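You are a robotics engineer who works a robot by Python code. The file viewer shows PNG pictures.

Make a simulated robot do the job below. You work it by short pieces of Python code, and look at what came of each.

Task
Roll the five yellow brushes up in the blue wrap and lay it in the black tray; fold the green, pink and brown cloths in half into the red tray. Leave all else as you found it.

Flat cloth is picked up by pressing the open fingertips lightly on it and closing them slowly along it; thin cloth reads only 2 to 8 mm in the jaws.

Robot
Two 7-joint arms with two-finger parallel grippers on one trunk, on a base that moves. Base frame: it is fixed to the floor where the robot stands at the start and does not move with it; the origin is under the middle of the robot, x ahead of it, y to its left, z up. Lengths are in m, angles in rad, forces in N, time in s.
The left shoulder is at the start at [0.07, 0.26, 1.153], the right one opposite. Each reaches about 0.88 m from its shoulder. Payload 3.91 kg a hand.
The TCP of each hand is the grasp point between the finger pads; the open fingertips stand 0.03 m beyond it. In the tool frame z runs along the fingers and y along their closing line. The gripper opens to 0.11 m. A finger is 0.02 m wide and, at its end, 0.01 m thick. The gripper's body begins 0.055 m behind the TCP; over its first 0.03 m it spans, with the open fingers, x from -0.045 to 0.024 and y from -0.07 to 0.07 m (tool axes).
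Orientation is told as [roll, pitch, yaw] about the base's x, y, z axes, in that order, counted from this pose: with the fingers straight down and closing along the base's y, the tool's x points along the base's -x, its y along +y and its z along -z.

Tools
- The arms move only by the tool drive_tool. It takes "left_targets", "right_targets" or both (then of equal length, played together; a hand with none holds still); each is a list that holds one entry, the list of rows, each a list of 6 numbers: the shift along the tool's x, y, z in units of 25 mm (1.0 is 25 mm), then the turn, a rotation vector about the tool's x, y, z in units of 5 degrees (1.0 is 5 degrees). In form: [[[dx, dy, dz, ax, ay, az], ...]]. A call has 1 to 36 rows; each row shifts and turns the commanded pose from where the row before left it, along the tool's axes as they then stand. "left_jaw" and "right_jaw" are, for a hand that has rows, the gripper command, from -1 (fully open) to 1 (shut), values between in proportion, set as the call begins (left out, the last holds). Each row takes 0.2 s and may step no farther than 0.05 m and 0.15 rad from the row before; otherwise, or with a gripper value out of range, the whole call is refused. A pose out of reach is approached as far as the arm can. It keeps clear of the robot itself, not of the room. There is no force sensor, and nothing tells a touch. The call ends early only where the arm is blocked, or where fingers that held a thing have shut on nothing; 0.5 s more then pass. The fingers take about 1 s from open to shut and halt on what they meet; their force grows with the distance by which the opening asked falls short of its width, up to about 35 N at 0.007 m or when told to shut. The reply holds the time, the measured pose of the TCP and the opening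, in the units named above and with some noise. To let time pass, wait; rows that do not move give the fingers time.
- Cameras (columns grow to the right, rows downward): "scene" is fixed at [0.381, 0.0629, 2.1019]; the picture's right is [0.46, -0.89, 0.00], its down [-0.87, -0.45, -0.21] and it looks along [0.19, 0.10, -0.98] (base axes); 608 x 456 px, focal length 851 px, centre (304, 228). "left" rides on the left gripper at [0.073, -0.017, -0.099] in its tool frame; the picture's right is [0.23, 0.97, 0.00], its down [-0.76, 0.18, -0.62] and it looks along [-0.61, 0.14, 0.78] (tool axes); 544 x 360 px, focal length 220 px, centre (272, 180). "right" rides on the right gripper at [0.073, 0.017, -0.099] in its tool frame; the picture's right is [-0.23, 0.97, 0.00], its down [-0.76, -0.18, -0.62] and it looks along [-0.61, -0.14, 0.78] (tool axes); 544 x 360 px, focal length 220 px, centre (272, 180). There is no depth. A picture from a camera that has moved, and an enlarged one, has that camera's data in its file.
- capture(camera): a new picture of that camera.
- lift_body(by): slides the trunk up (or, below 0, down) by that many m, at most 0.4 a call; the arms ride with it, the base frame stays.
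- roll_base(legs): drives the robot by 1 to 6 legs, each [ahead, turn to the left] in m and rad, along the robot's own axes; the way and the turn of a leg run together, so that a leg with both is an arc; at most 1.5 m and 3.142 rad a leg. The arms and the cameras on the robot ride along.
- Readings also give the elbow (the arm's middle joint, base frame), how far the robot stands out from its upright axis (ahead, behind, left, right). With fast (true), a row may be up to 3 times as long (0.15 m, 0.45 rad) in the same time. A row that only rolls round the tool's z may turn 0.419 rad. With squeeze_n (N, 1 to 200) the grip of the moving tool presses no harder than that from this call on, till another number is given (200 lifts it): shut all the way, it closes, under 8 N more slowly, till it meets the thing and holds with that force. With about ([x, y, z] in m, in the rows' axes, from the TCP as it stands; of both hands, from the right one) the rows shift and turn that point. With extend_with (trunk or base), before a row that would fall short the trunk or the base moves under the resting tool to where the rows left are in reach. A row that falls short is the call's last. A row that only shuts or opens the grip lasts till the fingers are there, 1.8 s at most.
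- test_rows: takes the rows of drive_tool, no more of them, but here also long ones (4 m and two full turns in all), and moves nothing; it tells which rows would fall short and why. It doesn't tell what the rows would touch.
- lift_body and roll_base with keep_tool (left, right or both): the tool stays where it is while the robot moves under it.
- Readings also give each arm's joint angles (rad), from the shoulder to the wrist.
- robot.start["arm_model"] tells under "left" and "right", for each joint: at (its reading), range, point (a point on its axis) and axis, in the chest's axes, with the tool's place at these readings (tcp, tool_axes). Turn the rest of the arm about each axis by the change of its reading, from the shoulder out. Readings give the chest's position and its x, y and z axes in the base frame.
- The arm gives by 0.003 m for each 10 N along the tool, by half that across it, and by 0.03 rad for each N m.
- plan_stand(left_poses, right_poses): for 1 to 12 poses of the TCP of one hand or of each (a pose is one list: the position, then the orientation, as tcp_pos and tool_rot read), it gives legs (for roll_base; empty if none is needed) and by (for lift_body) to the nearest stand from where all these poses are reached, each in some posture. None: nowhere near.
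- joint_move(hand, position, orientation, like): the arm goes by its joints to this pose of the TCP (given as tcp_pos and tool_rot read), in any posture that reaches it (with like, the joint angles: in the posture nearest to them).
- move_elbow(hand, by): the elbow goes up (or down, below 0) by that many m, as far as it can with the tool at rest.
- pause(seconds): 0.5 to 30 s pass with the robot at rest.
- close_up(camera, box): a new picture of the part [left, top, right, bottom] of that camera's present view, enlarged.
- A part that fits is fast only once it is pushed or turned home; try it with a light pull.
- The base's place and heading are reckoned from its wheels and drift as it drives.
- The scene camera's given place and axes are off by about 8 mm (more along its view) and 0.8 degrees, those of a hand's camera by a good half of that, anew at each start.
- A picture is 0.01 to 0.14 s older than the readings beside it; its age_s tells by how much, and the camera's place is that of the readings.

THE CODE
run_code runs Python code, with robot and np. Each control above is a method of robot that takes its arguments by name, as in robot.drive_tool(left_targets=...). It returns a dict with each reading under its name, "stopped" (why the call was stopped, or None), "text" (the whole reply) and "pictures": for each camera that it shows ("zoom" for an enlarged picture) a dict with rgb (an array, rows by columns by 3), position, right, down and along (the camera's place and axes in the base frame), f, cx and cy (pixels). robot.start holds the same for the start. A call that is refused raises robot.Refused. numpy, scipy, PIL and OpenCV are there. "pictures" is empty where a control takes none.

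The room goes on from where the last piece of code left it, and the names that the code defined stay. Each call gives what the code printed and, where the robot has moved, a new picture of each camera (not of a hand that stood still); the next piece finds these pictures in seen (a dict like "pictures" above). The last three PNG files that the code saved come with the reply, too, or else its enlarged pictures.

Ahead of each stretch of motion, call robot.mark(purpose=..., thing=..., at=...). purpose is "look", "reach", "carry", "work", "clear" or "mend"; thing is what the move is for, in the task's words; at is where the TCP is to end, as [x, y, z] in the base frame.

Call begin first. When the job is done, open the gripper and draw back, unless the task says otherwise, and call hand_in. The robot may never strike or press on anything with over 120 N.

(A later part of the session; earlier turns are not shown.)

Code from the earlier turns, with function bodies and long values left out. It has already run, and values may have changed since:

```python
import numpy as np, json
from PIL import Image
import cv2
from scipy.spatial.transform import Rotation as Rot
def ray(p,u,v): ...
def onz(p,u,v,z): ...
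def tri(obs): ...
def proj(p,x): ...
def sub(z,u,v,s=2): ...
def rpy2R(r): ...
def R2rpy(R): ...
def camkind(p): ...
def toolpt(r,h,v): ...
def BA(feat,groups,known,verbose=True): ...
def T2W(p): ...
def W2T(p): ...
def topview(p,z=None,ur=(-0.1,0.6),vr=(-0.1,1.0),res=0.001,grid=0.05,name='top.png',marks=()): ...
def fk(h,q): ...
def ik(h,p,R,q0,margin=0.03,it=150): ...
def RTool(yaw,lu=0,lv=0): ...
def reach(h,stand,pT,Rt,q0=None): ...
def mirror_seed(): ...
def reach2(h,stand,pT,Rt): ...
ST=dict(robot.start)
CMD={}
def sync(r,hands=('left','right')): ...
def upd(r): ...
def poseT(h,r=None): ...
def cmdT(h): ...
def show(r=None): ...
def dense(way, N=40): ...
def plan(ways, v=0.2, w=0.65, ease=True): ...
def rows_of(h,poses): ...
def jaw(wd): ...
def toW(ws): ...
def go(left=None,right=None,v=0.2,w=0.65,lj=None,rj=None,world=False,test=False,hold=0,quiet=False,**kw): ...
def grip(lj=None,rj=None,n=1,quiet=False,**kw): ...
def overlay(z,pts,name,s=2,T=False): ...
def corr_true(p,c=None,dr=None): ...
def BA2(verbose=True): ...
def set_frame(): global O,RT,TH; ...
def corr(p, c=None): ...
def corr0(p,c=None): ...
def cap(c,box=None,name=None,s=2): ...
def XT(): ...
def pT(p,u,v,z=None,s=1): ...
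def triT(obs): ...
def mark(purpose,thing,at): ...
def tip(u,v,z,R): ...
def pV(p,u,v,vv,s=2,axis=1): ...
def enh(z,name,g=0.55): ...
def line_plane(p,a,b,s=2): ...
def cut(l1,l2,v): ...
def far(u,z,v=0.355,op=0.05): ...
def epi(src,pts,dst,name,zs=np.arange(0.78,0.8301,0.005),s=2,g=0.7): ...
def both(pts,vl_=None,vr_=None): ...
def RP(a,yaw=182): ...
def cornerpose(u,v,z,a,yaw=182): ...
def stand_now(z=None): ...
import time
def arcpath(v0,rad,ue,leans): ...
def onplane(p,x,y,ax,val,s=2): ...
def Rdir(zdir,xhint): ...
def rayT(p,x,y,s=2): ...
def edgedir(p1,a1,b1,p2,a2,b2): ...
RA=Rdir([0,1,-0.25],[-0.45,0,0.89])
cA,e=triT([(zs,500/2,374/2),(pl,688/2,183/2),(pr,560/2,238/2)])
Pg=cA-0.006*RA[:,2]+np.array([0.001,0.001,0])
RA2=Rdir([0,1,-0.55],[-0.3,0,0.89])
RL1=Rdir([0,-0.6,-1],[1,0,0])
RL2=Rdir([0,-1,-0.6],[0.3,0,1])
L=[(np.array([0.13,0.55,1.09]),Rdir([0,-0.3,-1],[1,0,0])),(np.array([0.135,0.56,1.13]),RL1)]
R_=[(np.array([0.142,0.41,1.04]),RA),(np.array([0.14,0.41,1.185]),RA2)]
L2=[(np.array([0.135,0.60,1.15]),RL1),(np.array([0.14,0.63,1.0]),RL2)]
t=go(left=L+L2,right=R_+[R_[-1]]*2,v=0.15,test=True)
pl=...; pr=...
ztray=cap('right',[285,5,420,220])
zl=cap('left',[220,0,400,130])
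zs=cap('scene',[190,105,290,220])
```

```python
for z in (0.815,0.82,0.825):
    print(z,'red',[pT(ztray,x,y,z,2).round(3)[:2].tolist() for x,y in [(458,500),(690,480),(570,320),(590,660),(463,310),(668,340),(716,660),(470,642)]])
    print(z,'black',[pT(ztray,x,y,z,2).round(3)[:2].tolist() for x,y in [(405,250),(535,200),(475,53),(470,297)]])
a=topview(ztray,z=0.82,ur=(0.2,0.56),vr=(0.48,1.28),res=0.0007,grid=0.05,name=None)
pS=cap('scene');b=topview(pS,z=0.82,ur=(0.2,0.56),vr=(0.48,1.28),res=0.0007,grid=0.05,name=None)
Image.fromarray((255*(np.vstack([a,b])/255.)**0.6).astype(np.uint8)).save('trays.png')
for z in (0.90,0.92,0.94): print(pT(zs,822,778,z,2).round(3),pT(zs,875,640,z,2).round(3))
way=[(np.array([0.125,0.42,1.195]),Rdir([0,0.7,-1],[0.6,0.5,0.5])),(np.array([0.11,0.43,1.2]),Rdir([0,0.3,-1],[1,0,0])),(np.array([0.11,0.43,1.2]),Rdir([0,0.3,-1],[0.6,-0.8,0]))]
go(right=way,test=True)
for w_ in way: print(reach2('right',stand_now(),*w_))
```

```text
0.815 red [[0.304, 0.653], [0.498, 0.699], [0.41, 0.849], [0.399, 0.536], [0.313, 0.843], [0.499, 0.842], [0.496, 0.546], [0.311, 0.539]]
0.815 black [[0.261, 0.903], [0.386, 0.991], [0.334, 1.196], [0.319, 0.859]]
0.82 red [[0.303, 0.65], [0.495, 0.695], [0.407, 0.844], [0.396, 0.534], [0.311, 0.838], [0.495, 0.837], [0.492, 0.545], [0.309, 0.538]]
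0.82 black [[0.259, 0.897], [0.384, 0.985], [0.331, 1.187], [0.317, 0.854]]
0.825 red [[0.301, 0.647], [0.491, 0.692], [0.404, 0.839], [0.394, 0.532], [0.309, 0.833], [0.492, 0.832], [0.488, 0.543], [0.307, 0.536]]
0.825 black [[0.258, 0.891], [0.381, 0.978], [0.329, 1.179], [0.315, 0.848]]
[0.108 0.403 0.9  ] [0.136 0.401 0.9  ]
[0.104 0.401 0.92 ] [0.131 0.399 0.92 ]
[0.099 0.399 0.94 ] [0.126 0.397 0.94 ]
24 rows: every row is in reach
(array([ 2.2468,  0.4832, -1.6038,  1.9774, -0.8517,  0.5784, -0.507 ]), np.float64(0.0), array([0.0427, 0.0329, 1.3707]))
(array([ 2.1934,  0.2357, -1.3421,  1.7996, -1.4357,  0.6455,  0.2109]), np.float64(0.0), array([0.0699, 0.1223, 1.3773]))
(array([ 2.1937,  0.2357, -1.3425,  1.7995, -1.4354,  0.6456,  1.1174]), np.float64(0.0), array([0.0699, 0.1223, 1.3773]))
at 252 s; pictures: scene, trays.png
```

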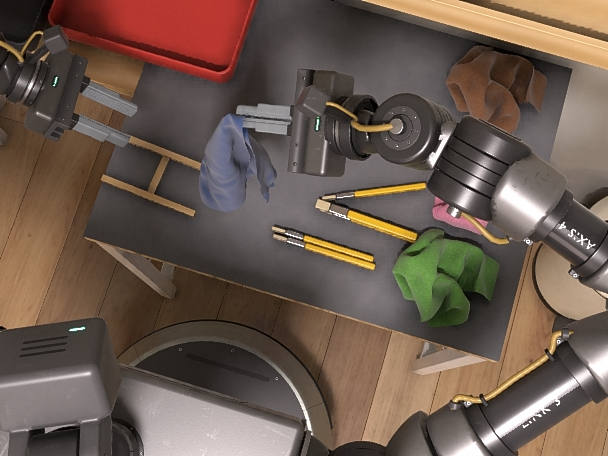

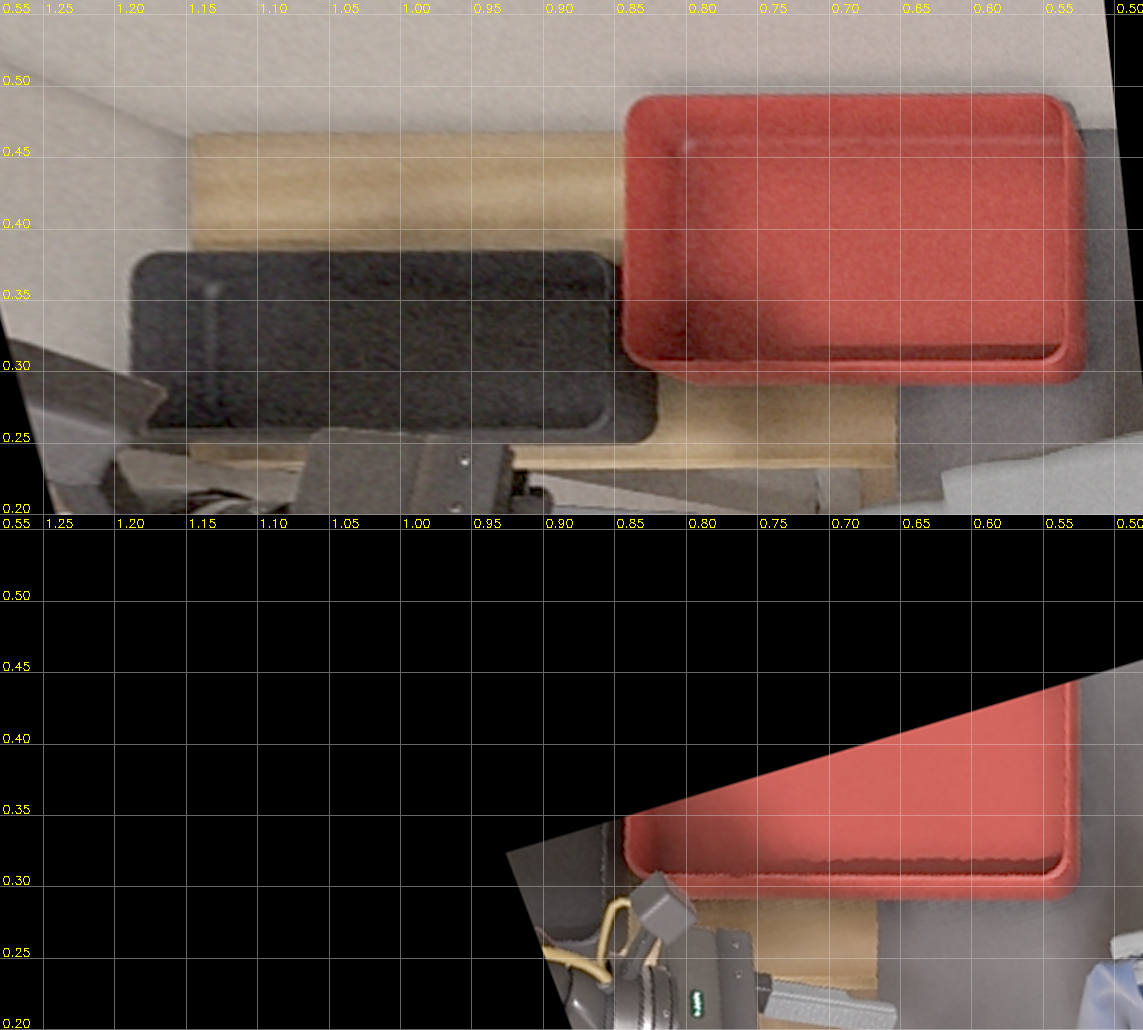

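```python
RL3=Rdir([0,-1,-0.3],[0.1,0,1])
L=[(np.array([0.135,0.63,0.99]),Rdir([0,-1,-0.5],[0.25,0,1])),(np.array([0.125,0.62,0.97]),Rdir([0,-1,-0.4],[0.15,0,1])),(np.array([0.12,0.61,0.96]),RL3)]
mark('mend','blue wrap: turn its second corner to the left hand',[0.11,0.43,1.2])
r=go(left=L,right=way,v=0.15,w=0.7)
pl=cap('left'); enh(pl,'l',0.5); zs=cap('scene',[150,80,330,250]); enh(zs,'zs',0.7); pr=cap('right'); enh(pr,'r',0.6)
print(W2T(ST['left_elbow']),W2T(ST['right_elbow']))
```

```text
t 256.6 stopped None chest z 1.1534
  left T [0.1197 0.6103 0.9598] rpy [ 18.9  72.3 110. ] w 0.0404 err mm [-0.3  0.3 -0.2] 0.2 deg q [ 1.46  1.13 -1.86  2.14 -0.17  0.46 -1.92]
  right T [0.1109 0.4288 1.2009] rpy [-10.2 -13.7 128.9] w 0.0016 err mm [ 0.9 -1.2  0.9] 0.7 deg q [ 2.3   0.27 -1.52  1.83 -1.23  0.72  1.17]
[-0.0454  1.0316  1.124 ] [0.0464 0.113  1.404 ]
at 259 s; pictures: scene, right, left, l.png, zs.png, r.png
```

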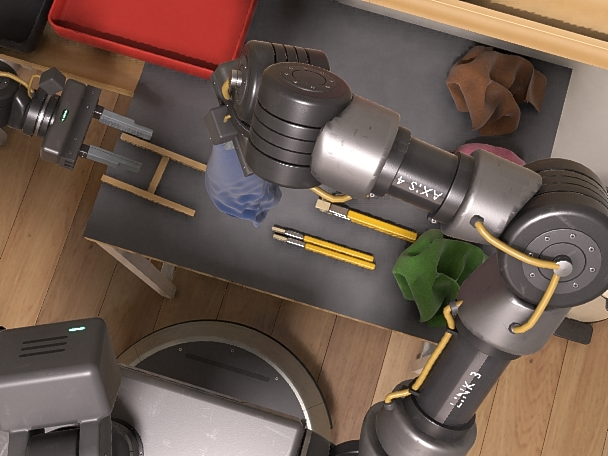

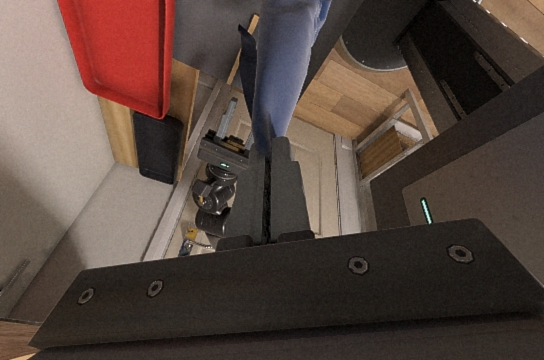

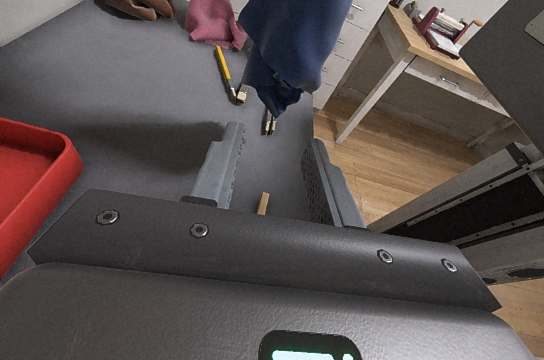

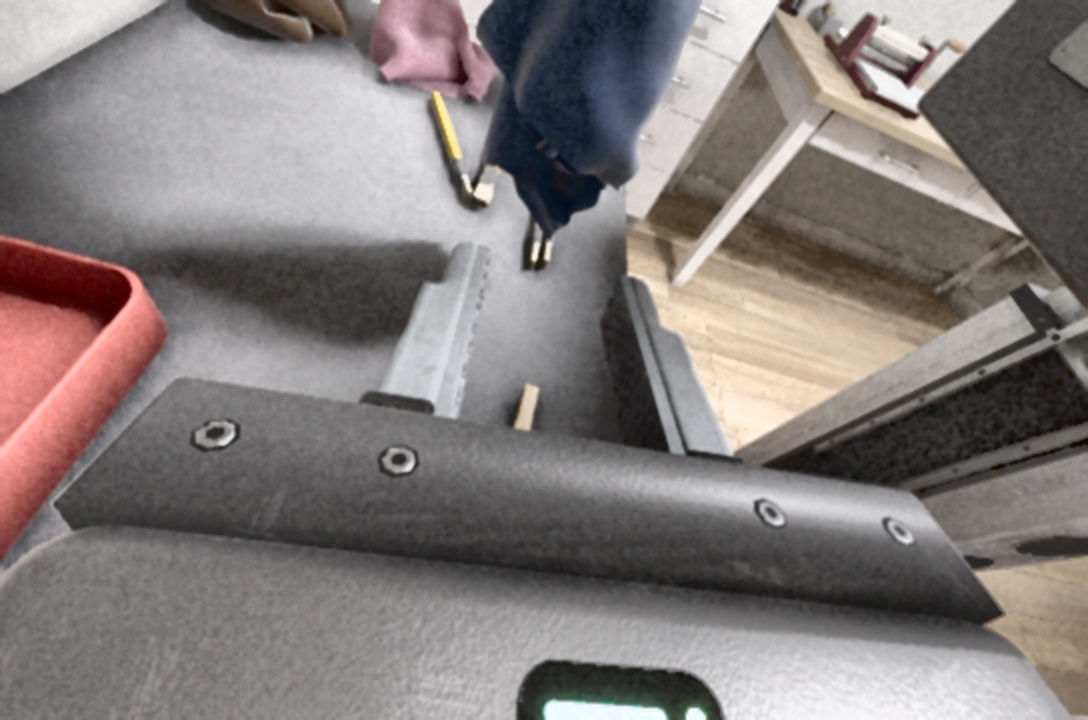

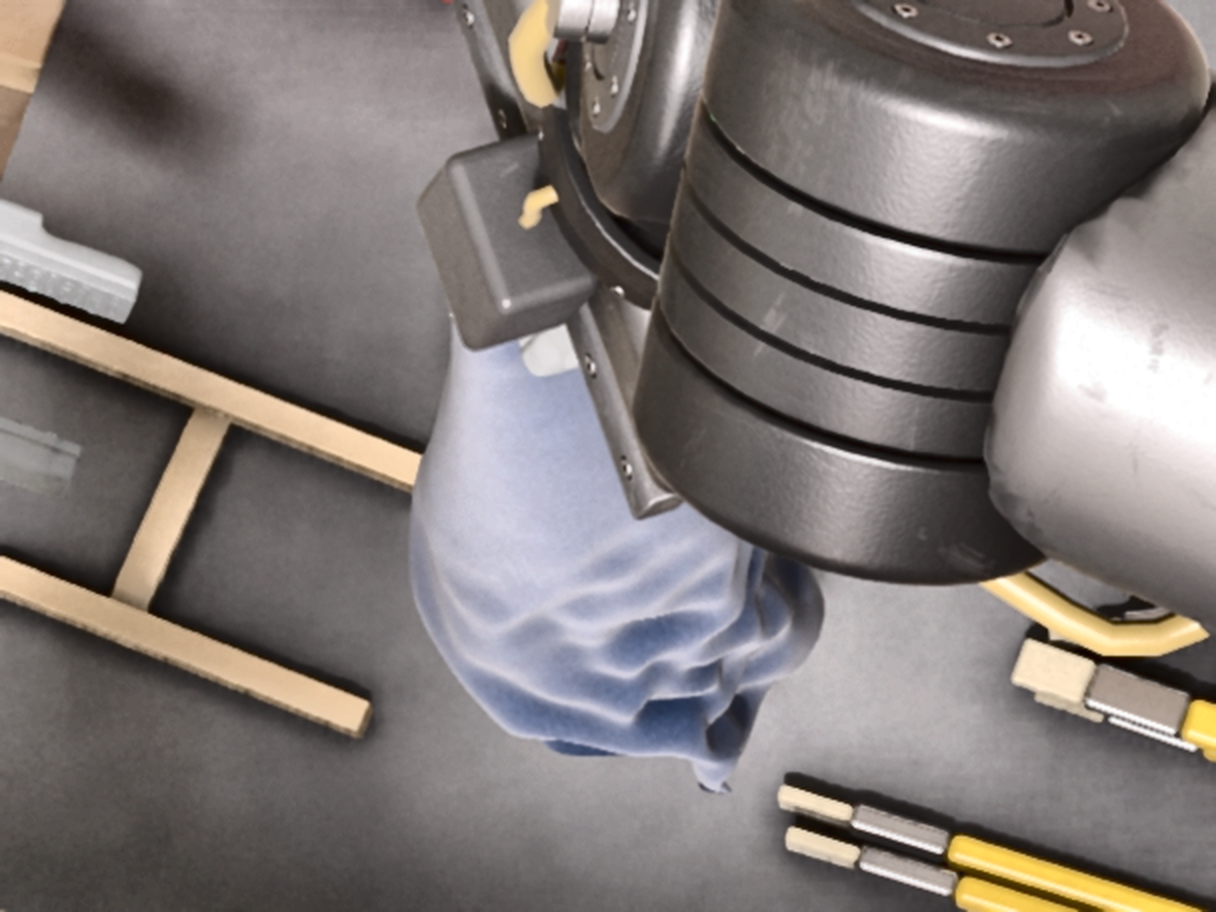

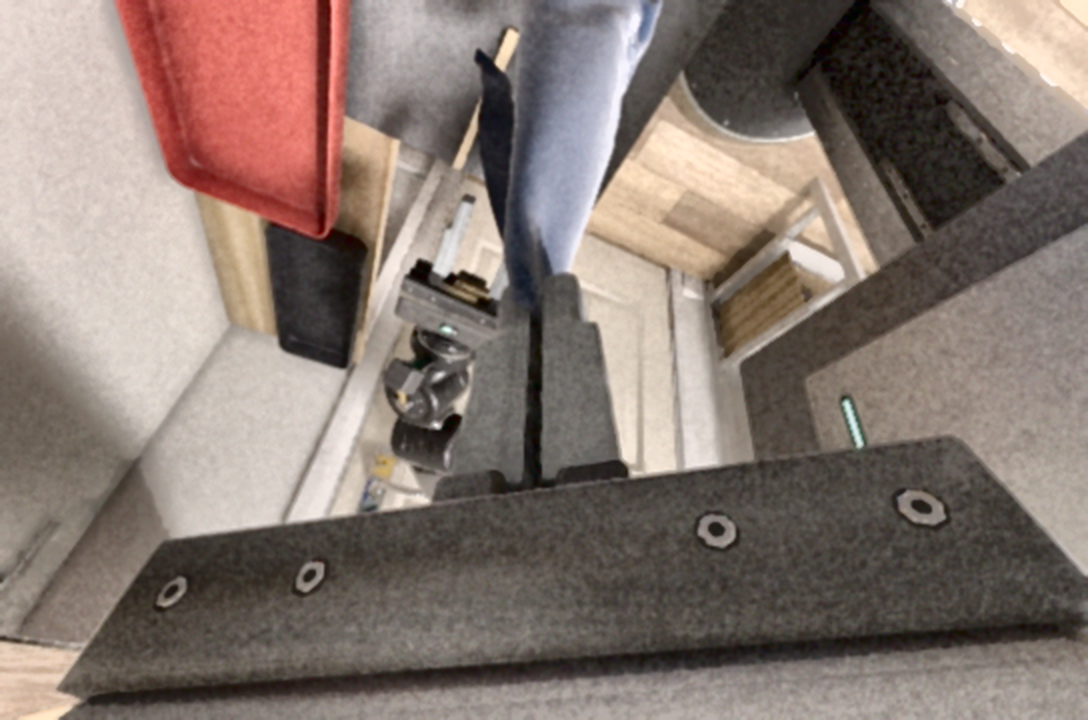

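```python
zl=cap('left',[200,0,380,130]); enh(zl,'zl',0.4)
zr=cap('right',[205,0,345,140]); enh(zr,'zr',0.45)
```

```text
at 259 s; pictures: zl.png, zr.png
```

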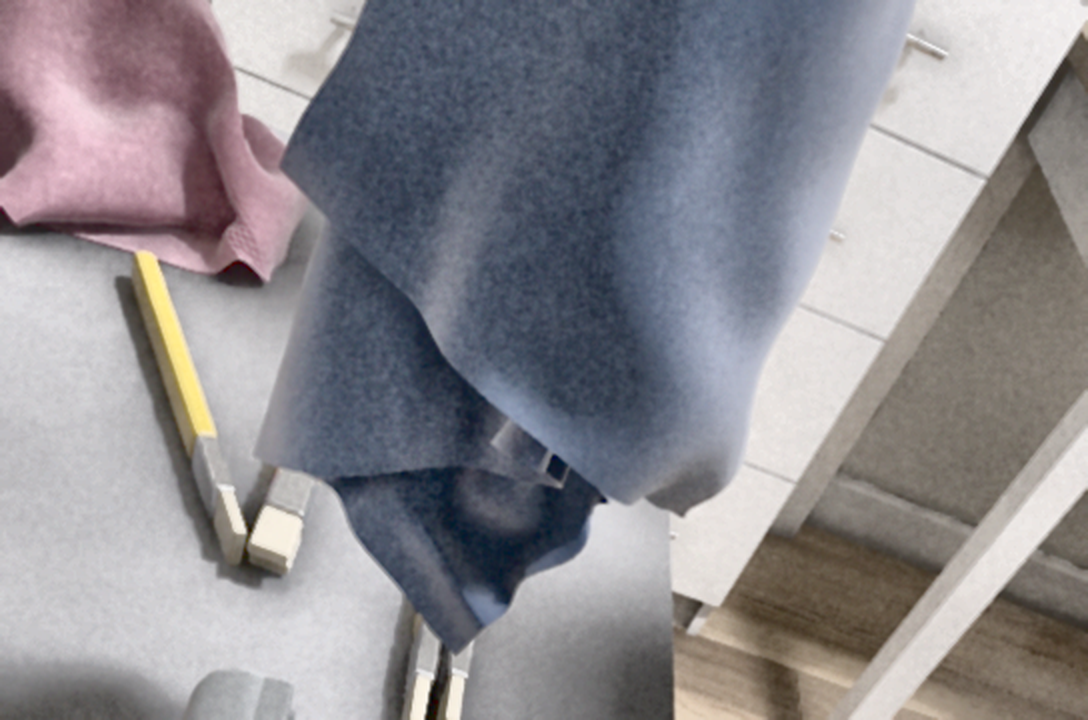

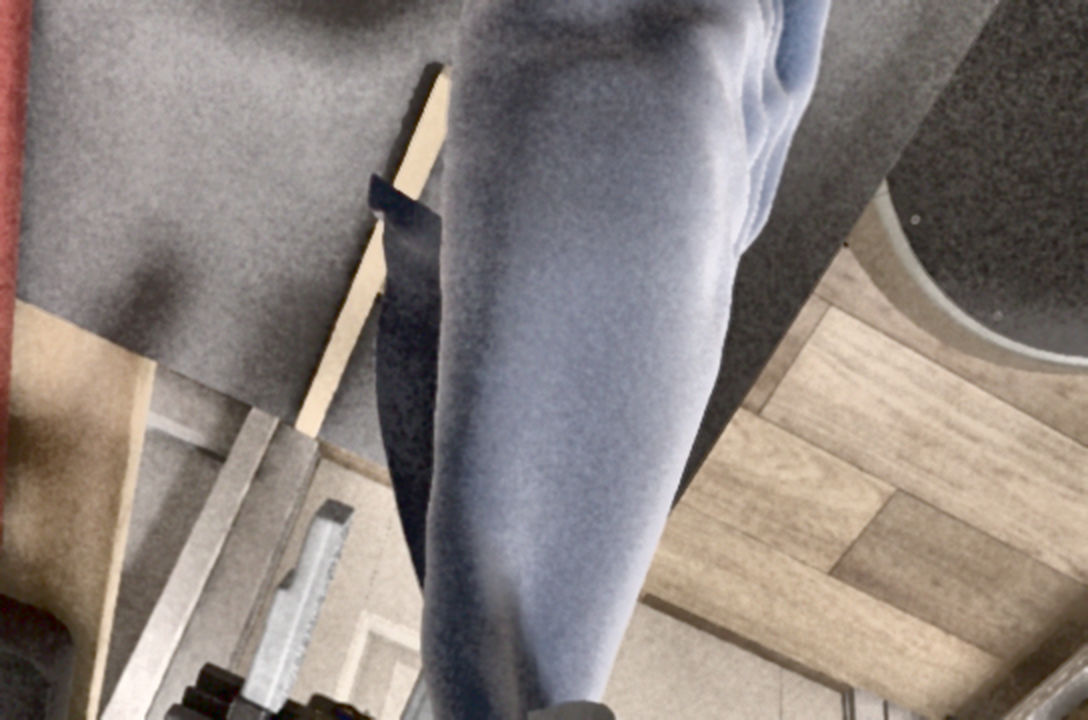

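```python
cD,e=triT([(zl,281/2,165/2),(zr,375/2,175/2)]); print(cD.round(4),e)
d1=edgedir(zl,(281,165),(350,45),zr,(375,175),(381,300)); d2=edgedir(zl,(281,165),(400,290),zr,(375,175),(440,218))
print(d1,d2,d1[0]@d2[0],'bis',(d1[0]+d2[0]).round(2),'n',np.cross(d1[0],d2[0]).round(2))
print('B?',rayT(zl,495,445), 'right tip',poseT('right')[0]+0.03*cmdT('right')[1][:,2])
```

```text
[0.163  0.4757 0.9646] [0.0001 0.0001]
(array([-0.3037,  0.2208,  0.9268]), np.float64(0.39718660565878466)) (array([-0.9109,  0.2478, -0.3299]), np.float64(0.9993596093219099)) 0.025635445627531252 bis [-1.21  0.47  0.6 ] n [-0.3  -0.94  0.13]
B? (array([0.1441, 0.6856, 1.0521]), array([-0.1136, -0.8663, -0.4864])) right tip [0.1109 0.4375 1.1722]
at 259 s; pictures: none, as the robot has not moved
```

```python
Pr,Rr=cmdT('right')
Rz=lambda R,a: R@Rot.from_euler('z',a,degrees=True).as_matrix()
RL4=Rdir([-0.15,-1,-0.2],[0,0,1])
R_=[(Pr+[0.008,0,0],Rz(Rr,-50)),(Pr+[0.02,0,0],Rz(Rr,-100))]
L=[(np.array([0.11,0.595,0.97]),RL4),(np.array([0.10,0.58,0.985]),RL4)]
t=go(left=L,right=R_,test=True)
if 'every row' in t['text']:
    r=go(left=L,right=R_,v=0.15,w=0.7)
    zl=cap('left',[190,10,390,150]); enh(zl,'zl',0.45); zs=cap('scene',[150,80,330,250]); enh(zs,'zs',0.7); pr=cap('right'); enh(pr,'r',0.6)
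```

```text
15 rows: every row is in reach
t 262.7 stopped None chest z 1.1542
  left T [0.1003 0.5803 0.9852] rpy [ 0.1 78.7 81.6] w 0.0404 err mm [0.3 0.3 0.2] 0.1 deg q [ 1.45  1.06 -1.83  2.15 -0.14  0.56 -2.  ]
  right T [0.1299 0.4288 1.2006] rpy [ -11.6   12.1 -133.4] w 0.0016 err mm [-0.1 -1.2  0.6] 0.4 deg q [ 2.43  0.25 -1.77  1.79 -1.    0.79 -0.58]
at 265 s; pictures: scene, right, left, zl.png, zs.png, r.png
```

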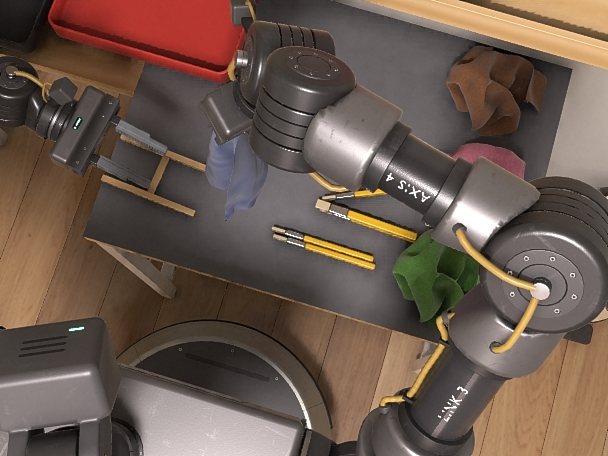

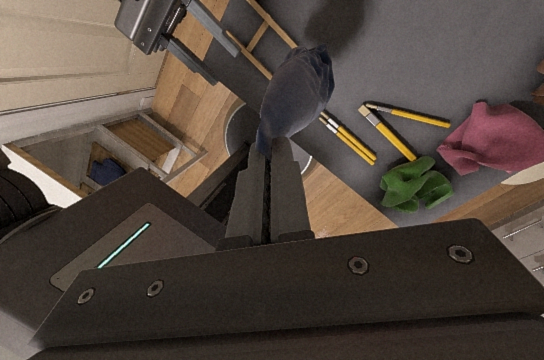

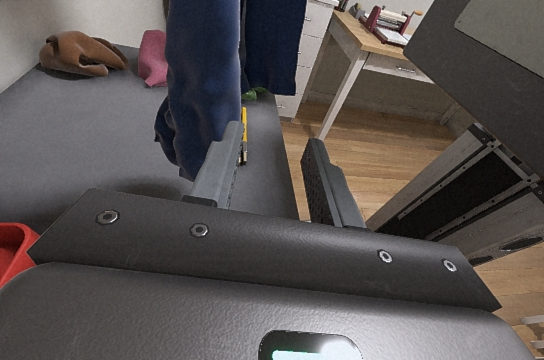

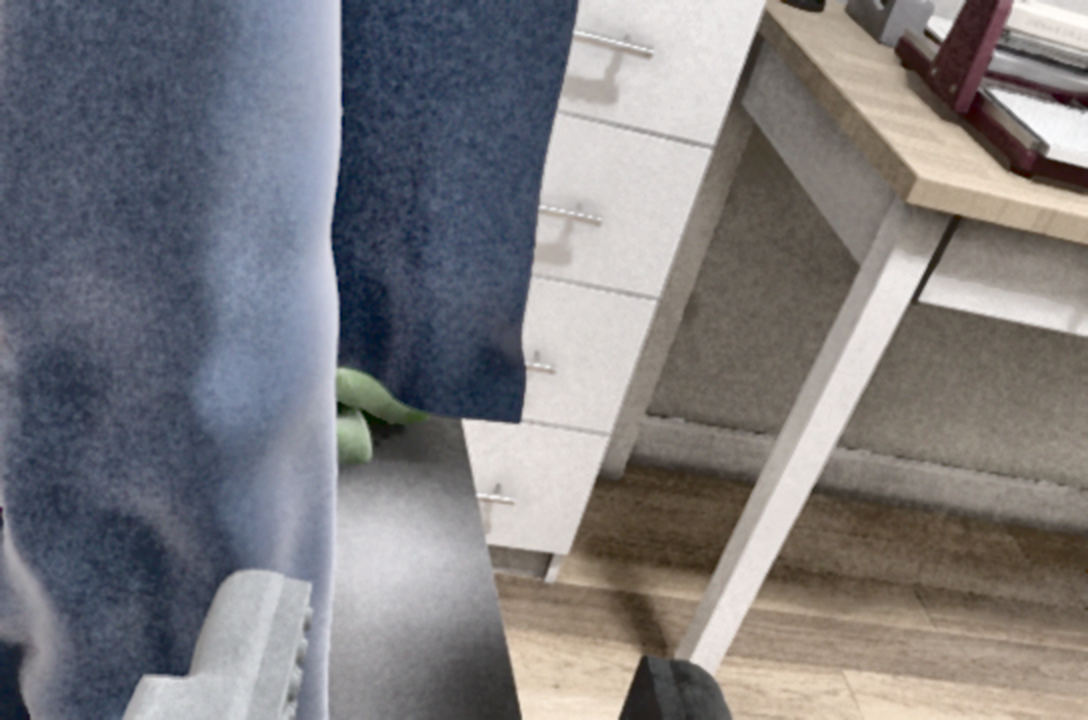

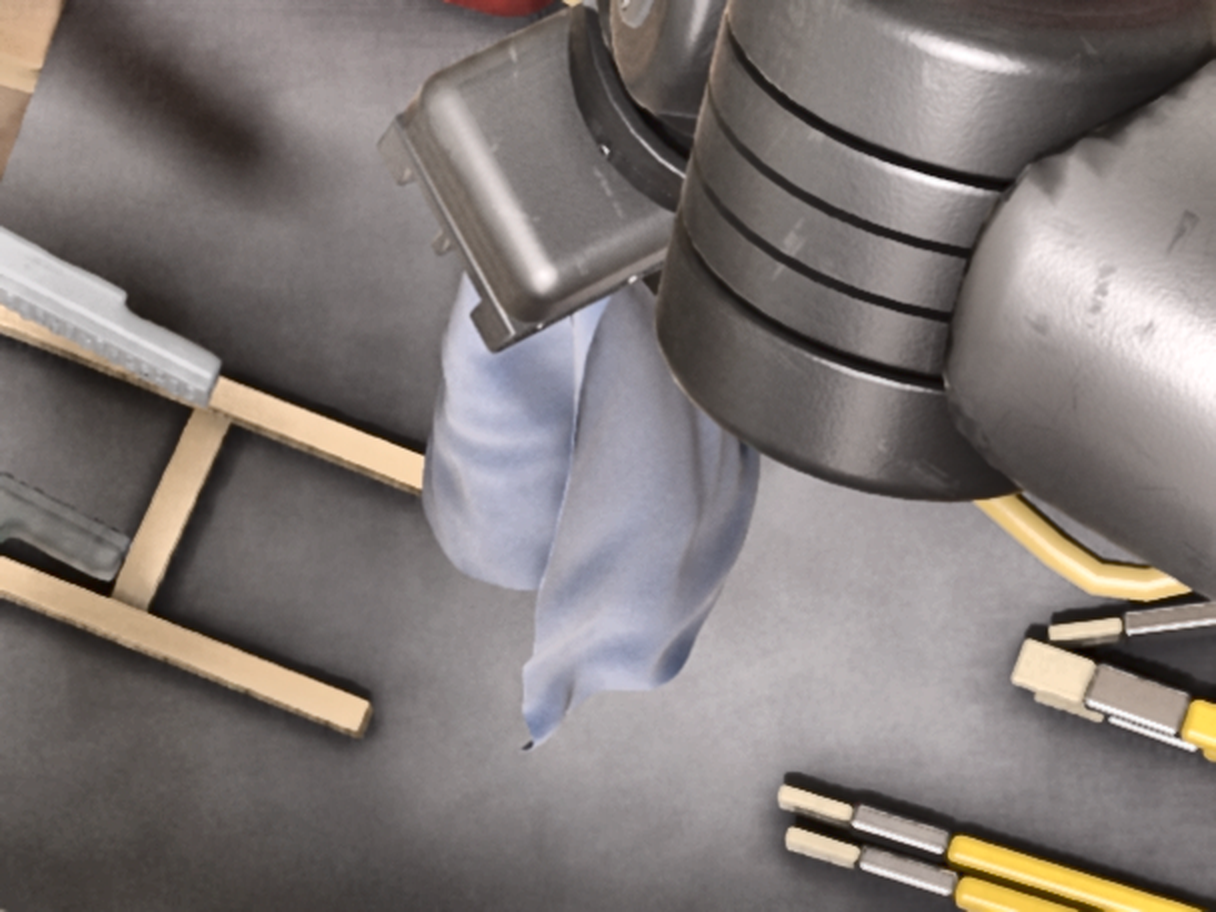

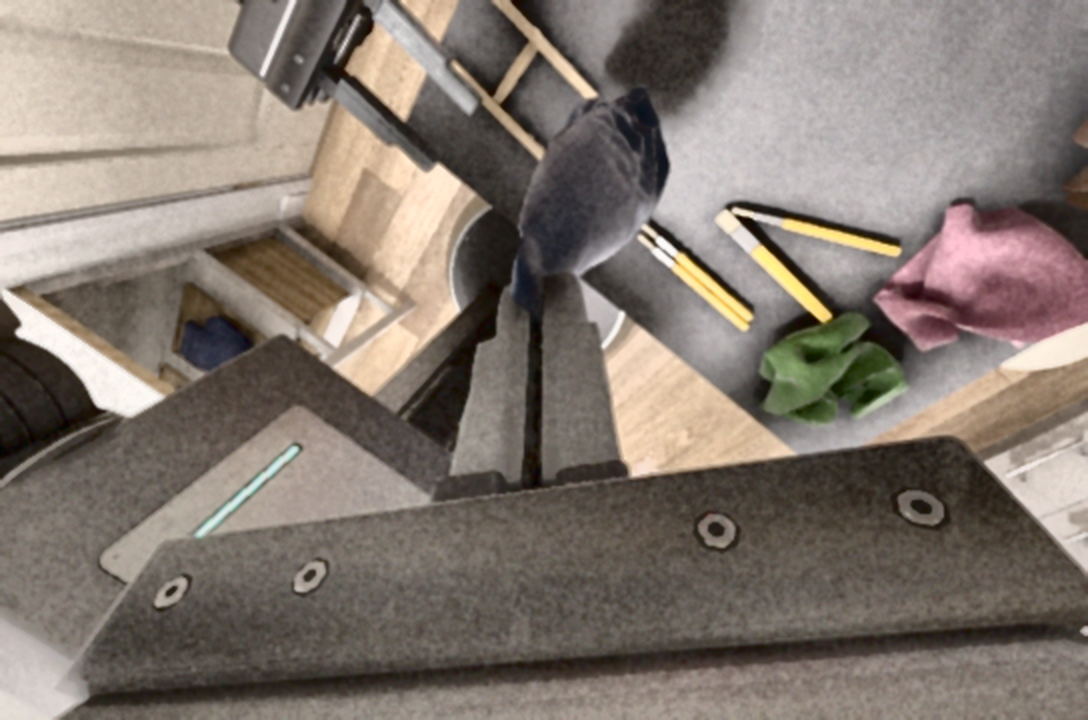

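```python
cD,e=triT([(zl,521/2,421/2),(zs,524/2,749/2)]); print(cD.round(4),e)
d1=edgedir(zl,(521,421),(530,260),zs,(524,749),(532,660)); d2=edgedir(zl,(521,421),(400,400),zs,(524,749),(590,690))
print(d1,d2,d1[0]@d2[0],'bis',(d1[0]+d2[0]).round(2),'n',np.cross(d1[0],d2[0]).round(2))
print(triT([(zl,523/2,335/2),(zs,524/2,665/2)]))
for zd in ([0,-1,-0.1],[0.3,-1,-0.1],[0.5,-1,-0.1]):
    print(reach2('left',stand_now(),cD,Rdir(zd,[0,0,1])))
```

```text
[0.0614 0.4447 0.9587] [0.0055 0.0055]
(array([ 0.2096, -0.0551,  0.9762]), np.float64(0.9184627727219251)) (array([ 0.8642, -0.4498, -0.2253]), np.float64(0.9789821417714674)) -0.014050164895078975 bis [ 1.07 -0.5   0.75] n [ 0.45  0.89 -0.05]
(array([0.073 , 0.45  , 0.9799]), array([0., 0.]))
(array([ 1.0595,  0.7631, -1.5909,  2.2838, -0.0715,  0.0005, -2.0976]), np.float64(0.0), array([0.0261, 0.9411, 1.0096]))
(array([ 0.7865,  0.7405, -1.4008,  2.4246, -0.0185, -0.3932, -2.2394]), np.float64(0.0), array([-0.0147,  0.9347,  0.9463]))
(array([ 0.5493,  0.6607, -1.2259,  2.4833,  0.0142, -0.6026, -2.4125]), np.float64(0.001), array([-0.0564,  0.9111,  0.8898]))
at 265 s; pictures: none, as the robot has not moved
```

```python
ims=[]
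for i in range(3):
    zl=cap('left',[260,60,350,120]); zs=cap('scene',[205,195,255,235])
    a=cv2.resize(zl['rgb'],(544,360)); b=cv2.resize(zs['rgb'],(480,360)); ims.append(np.hstack([a,b]))
    time.sleep(0.3)
Image.fromarray((255*(np.vstack(ims)/255.)**0.55).astype(np.uint8)).save('sway.png'); print(zl['rgb'].shape,zs['rgb'].shape)
```

```text
(360, 544, 3) (456, 608, 3)
at 265 s; pictures: sway.png
```

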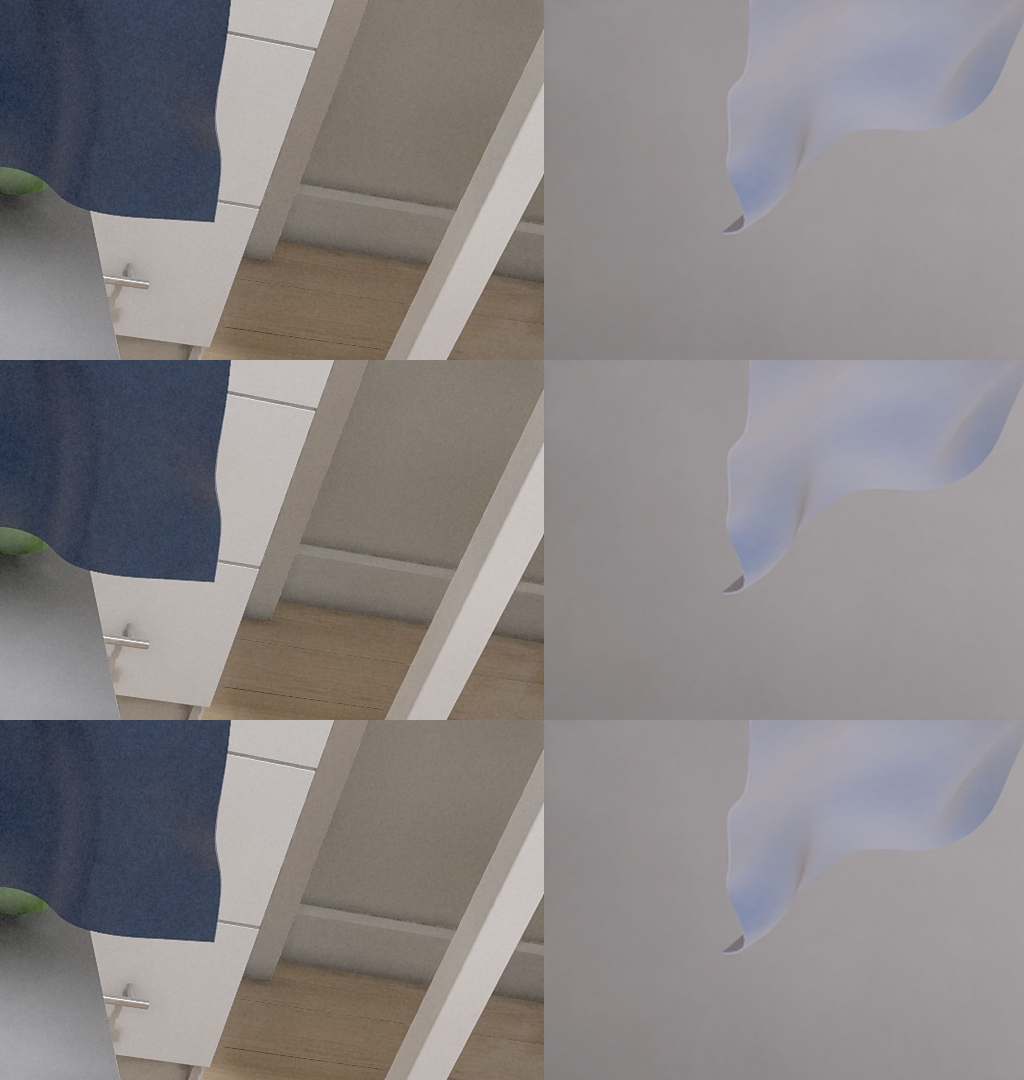

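```python
cD,e=triT([(zl,214,221),(zs,225.5,295)]); print(cD.round(4),e)
print(triT([(zl,216,128),(zs,(728-544)/480*608,100/360*456)]))
zr=cap('right',[230,90,310,170]); enh(zr,'zr',0.45)
q=corr(zr); print(proj(q,T2W(cD))*2)
```

```text
[0.0549 0.4473 0.9576] [0.0009 0.0009]
(array([0.0664, 0.4515, 0.9774]), array([0.0042, 0.0042]))
[580.5965 387.8943]
at 265 s; pictures: zr.png
```

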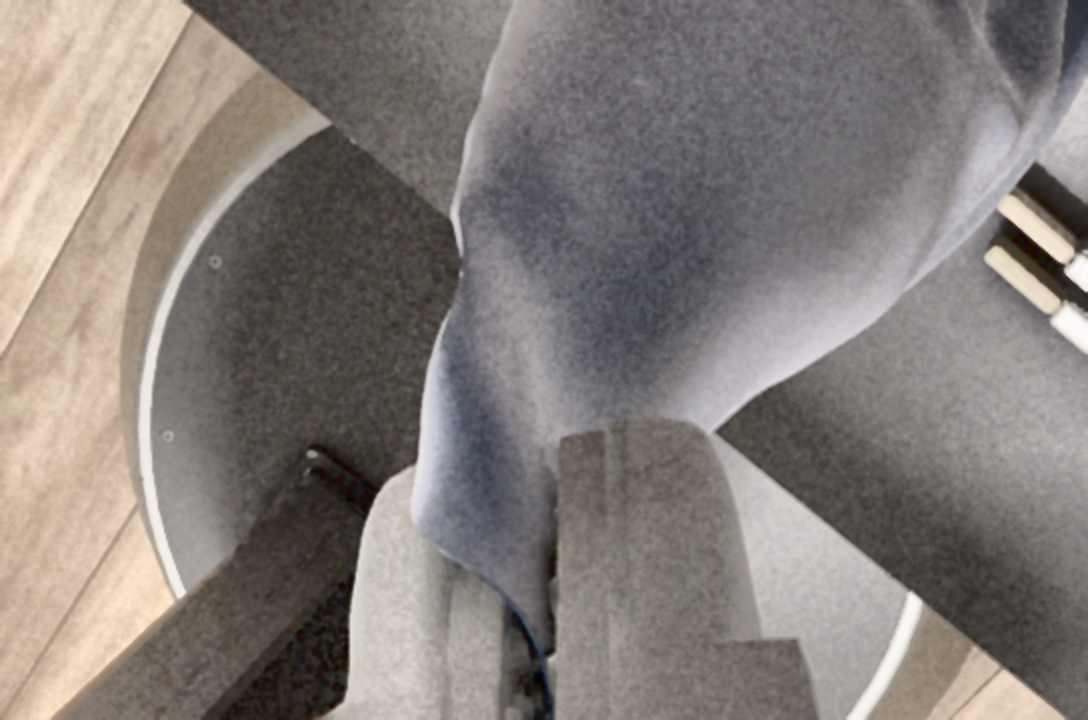

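```python
RD=Rdir([0.28,-1,-0.15],[0,0,1]); yy=np.array([0.96,0.28,0])
Pg=cD-0.006*RD[:,2]+0.006*yy+np.array([0,0,0.006])
way=[(Pg-0.06*RD[:,2],RD),(Pg,RD)]
t=go(left=way,v=0.1,test=True)
if 'every row' in t['text']:
    mark('mend','blue wrap: take the second corner',Pg)
    r=go(left=way,v=[0.14,0.08],lj=0.034)
    pl0=cap('left'); enh(pl0,'l0',0.5)
    r=grip(lj=0,squeeze_n=15)
    pl=cap('left'); enh(pl,'l',0.5); zs=cap('scene',[150,80,330,250]); enh(zs,'zs',0.7)
```

```text
9 rows: every row is in reach
t 266.3 stopped None chest z 1.1534
  left T [0.048  0.5178 0.9737] rpy [ -0.1  81.5 103.4] w 0.0344 err mm [-11.1  63.1   9.2] 2.2 deg q [ 1.    1.01 -1.57  2.51 -0.   -0.2  -2.12]
  right T [0.1298 0.4291 1.2004] rpy [ -11.6   12.1 -133.5] w 0.0016 err mm [-0.2 -0.9  0.4] 0.5 deg q [ 2.43  0.25 -1.77  1.79 -1.    0.79 -0.58]
t 268.4 stopped None chest z 1.1535
  left T [0.048  0.5178 0.9735] rpy [  0.4  81.5 103.8] w 0.0 err mm [-11.1  63.1   9. ] 2.2 deg q [ 1.    1.01 -1.57  2.51 -0.   -0.2  -2.12]
  right T [0.13   0.4289 1.2004] rpy [ -11.7   12.1 -133.5] w 0.0016 err mm [ 0.  -1.1  0.4] 0.5 deg q [ 2.43  0.25 -1.77  1.79 -1.    0.79 -0.58]
at 268 s; pictures: scene, left, l0.png, l.png, zs.png
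```

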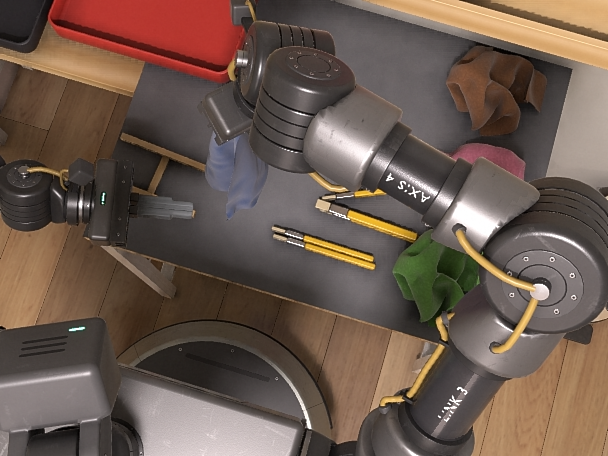

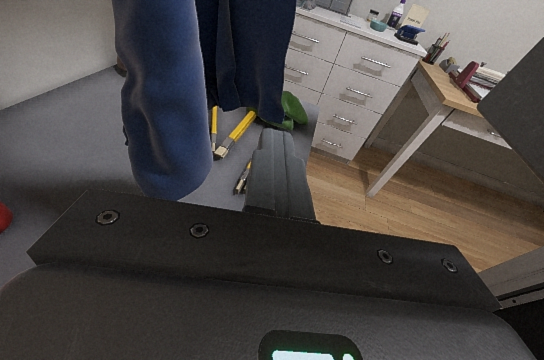

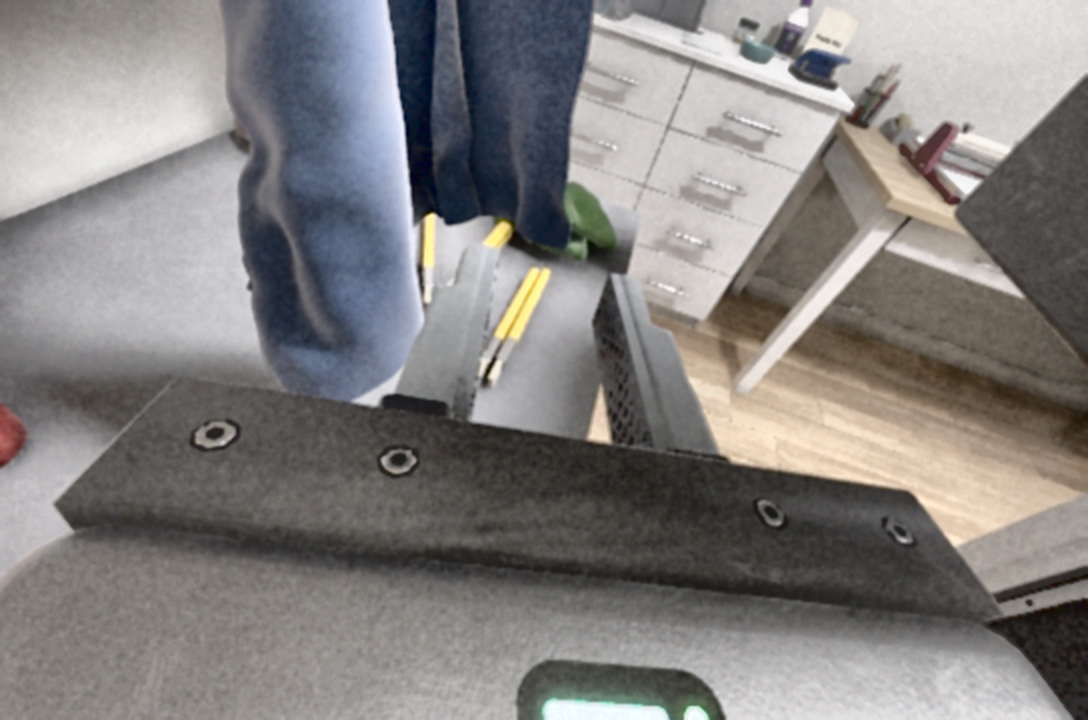

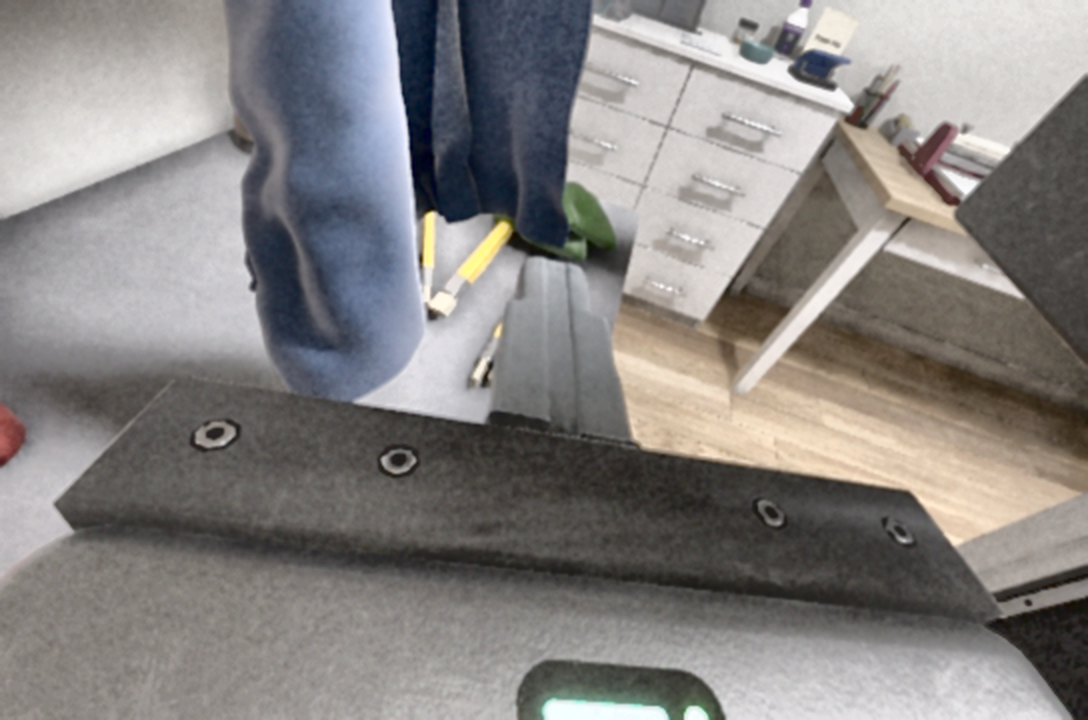

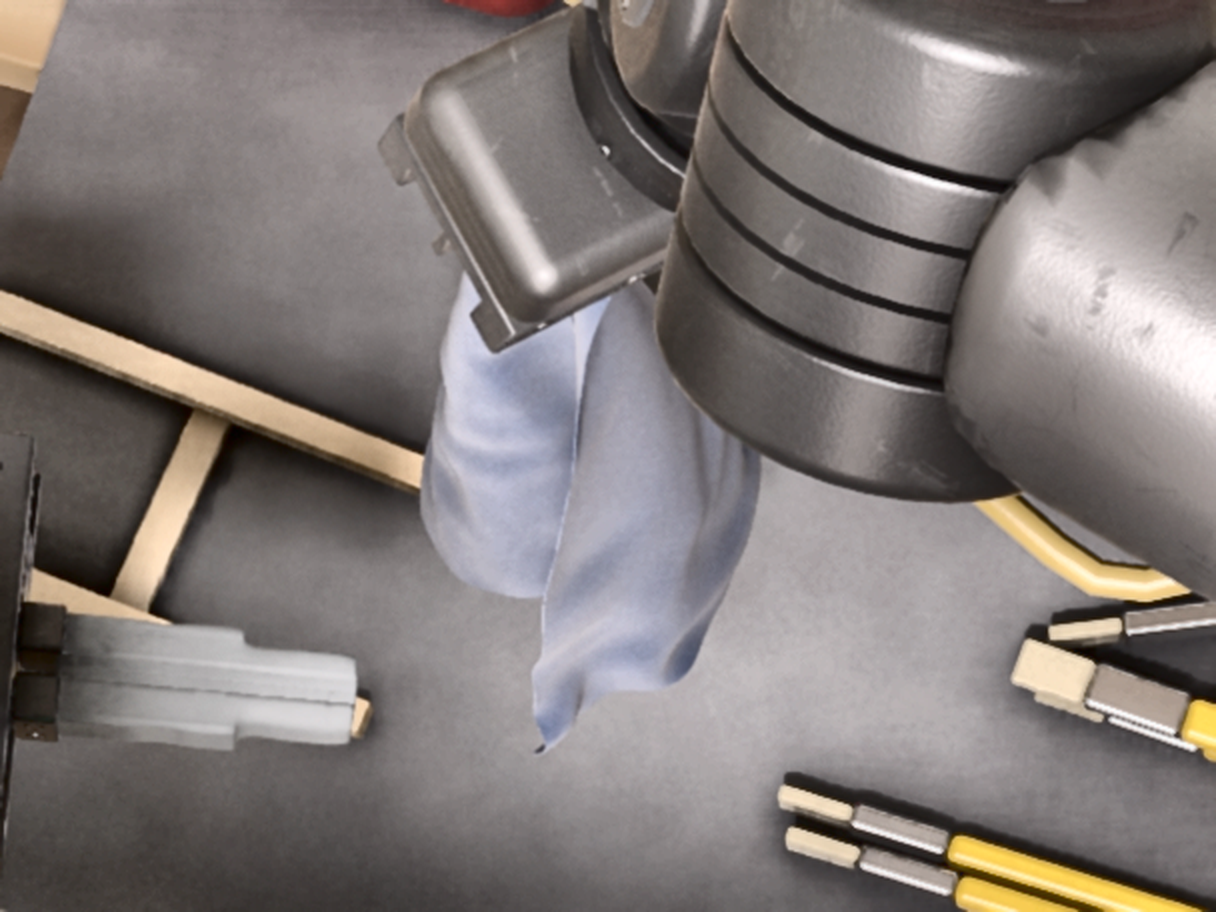

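```python
class Short(Exception): pass
def go(left=None,right=None,v=0.2,w=0.65,lj=None,rj=None,world=False,test=False,hold=0,quiet=False,tol=0.014,**kw):
    ways={h:(list(x) if world else toW(x)) for h,x in(('left',left),('right',right)) if x is not None}
    pl=plan(ways,v,w)
    for h in pl: pl[h]+=[pl[h][-1]]*hold
    n=len(next(iter(pl.values())))
    if test:
        k=int(np.ceil(n/36));r=robot.test_rows(**{h+'_targets':[rows_of(h,pl[h][::-1][::k][::-1])] for h in pl});print(n,'rows:',r['text']);return r
    for i in range(0,n,36):
        a={h+'_targets':[rows_of(h,pl[h][i:i+36])] for h in pl}
        if lj is not None: a['left_jaw']=jaw(lj)
        if rj is not None: a['right_jaw']=jaw(rj)
        r=robot.drive_tool(**a,**kw);upd(r)
        for h in pl: CMD[h]=pl[h][i:i+36][-1]
        bad=any(np.linalg.norm(np.array(r[h+'_tcp_pos'])-CMD[h][0])>tol for h in pl)
        if r['stopped'] or bad:
            print('STOPPED/SHORT',r['stopped'],[l for l in r['text'].split('\n') if 'row' in l or 'short' in l]);show();sync(r,list(pl));raise Short()
    if not quiet: show()
    return r
sync(ST,['left'])
cD,e=triT([(pl,566/2,244/2),(zs,537/2,752/2)]); print(cD.round(4),e)
RD=Rdir([0.15,-1,-0.15],[0,0,1]); yy=np.array([0.99,0.15,0])
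Pg=cD-0.006*RD[:,2]+0.008*yy+np.array([0,0,0.006])
way=[(Pg-0.045*RD[:,2],RD),(Pg,RD)]
for w_ in way: print(reach2('left',stand_now(),*w_))
r=go(left=way,v=[0.03,0.08],lj=0.038,squeeze_n=200)
pl0=cap('left'); enh(pl0,'l0',0.5); zs=cap('scene',[150,80,330,250]); enh(zs,'zs',0.7)
```

```text
[0.0567 0.443  0.9587] [0.0004 0.0004]
(array([ 0.9826,  0.9284, -1.4709,  2.4364, -0.1164, -0.1361, -2.0696]), np.float64(0.0), array([-0.02  ,  0.9863,  1.0168]))
(array([ 0.9677,  0.7781, -1.4588,  2.3859, -0.1353, -0.2353, -2.0738]), np.float64(0.0), array([0.0109, 0.9455, 0.9915]))
t 270.7 stopped None chest z 1.1539
  left T [0.0641 0.4499 0.966 ] rpy [-0.9 81.6 98.1] w 0.038 err mm [ 0.4 -0.2  0.4] 0.5 deg q [ 1.04  0.78 -1.57  2.39 -0.05 -0.24 -2.08]
  right T [0.13   0.4289 1.2004] rpy [ -11.7   12.1 -133.5] w 0.0016 err mm [ 0.  -1.1  0.4] 0.5 deg q [ 2.43  0.25 -1.77  1.79 -1.    0.79 -0.58]
at 271 s; pictures: scene, left, l0.png, zs.png
```

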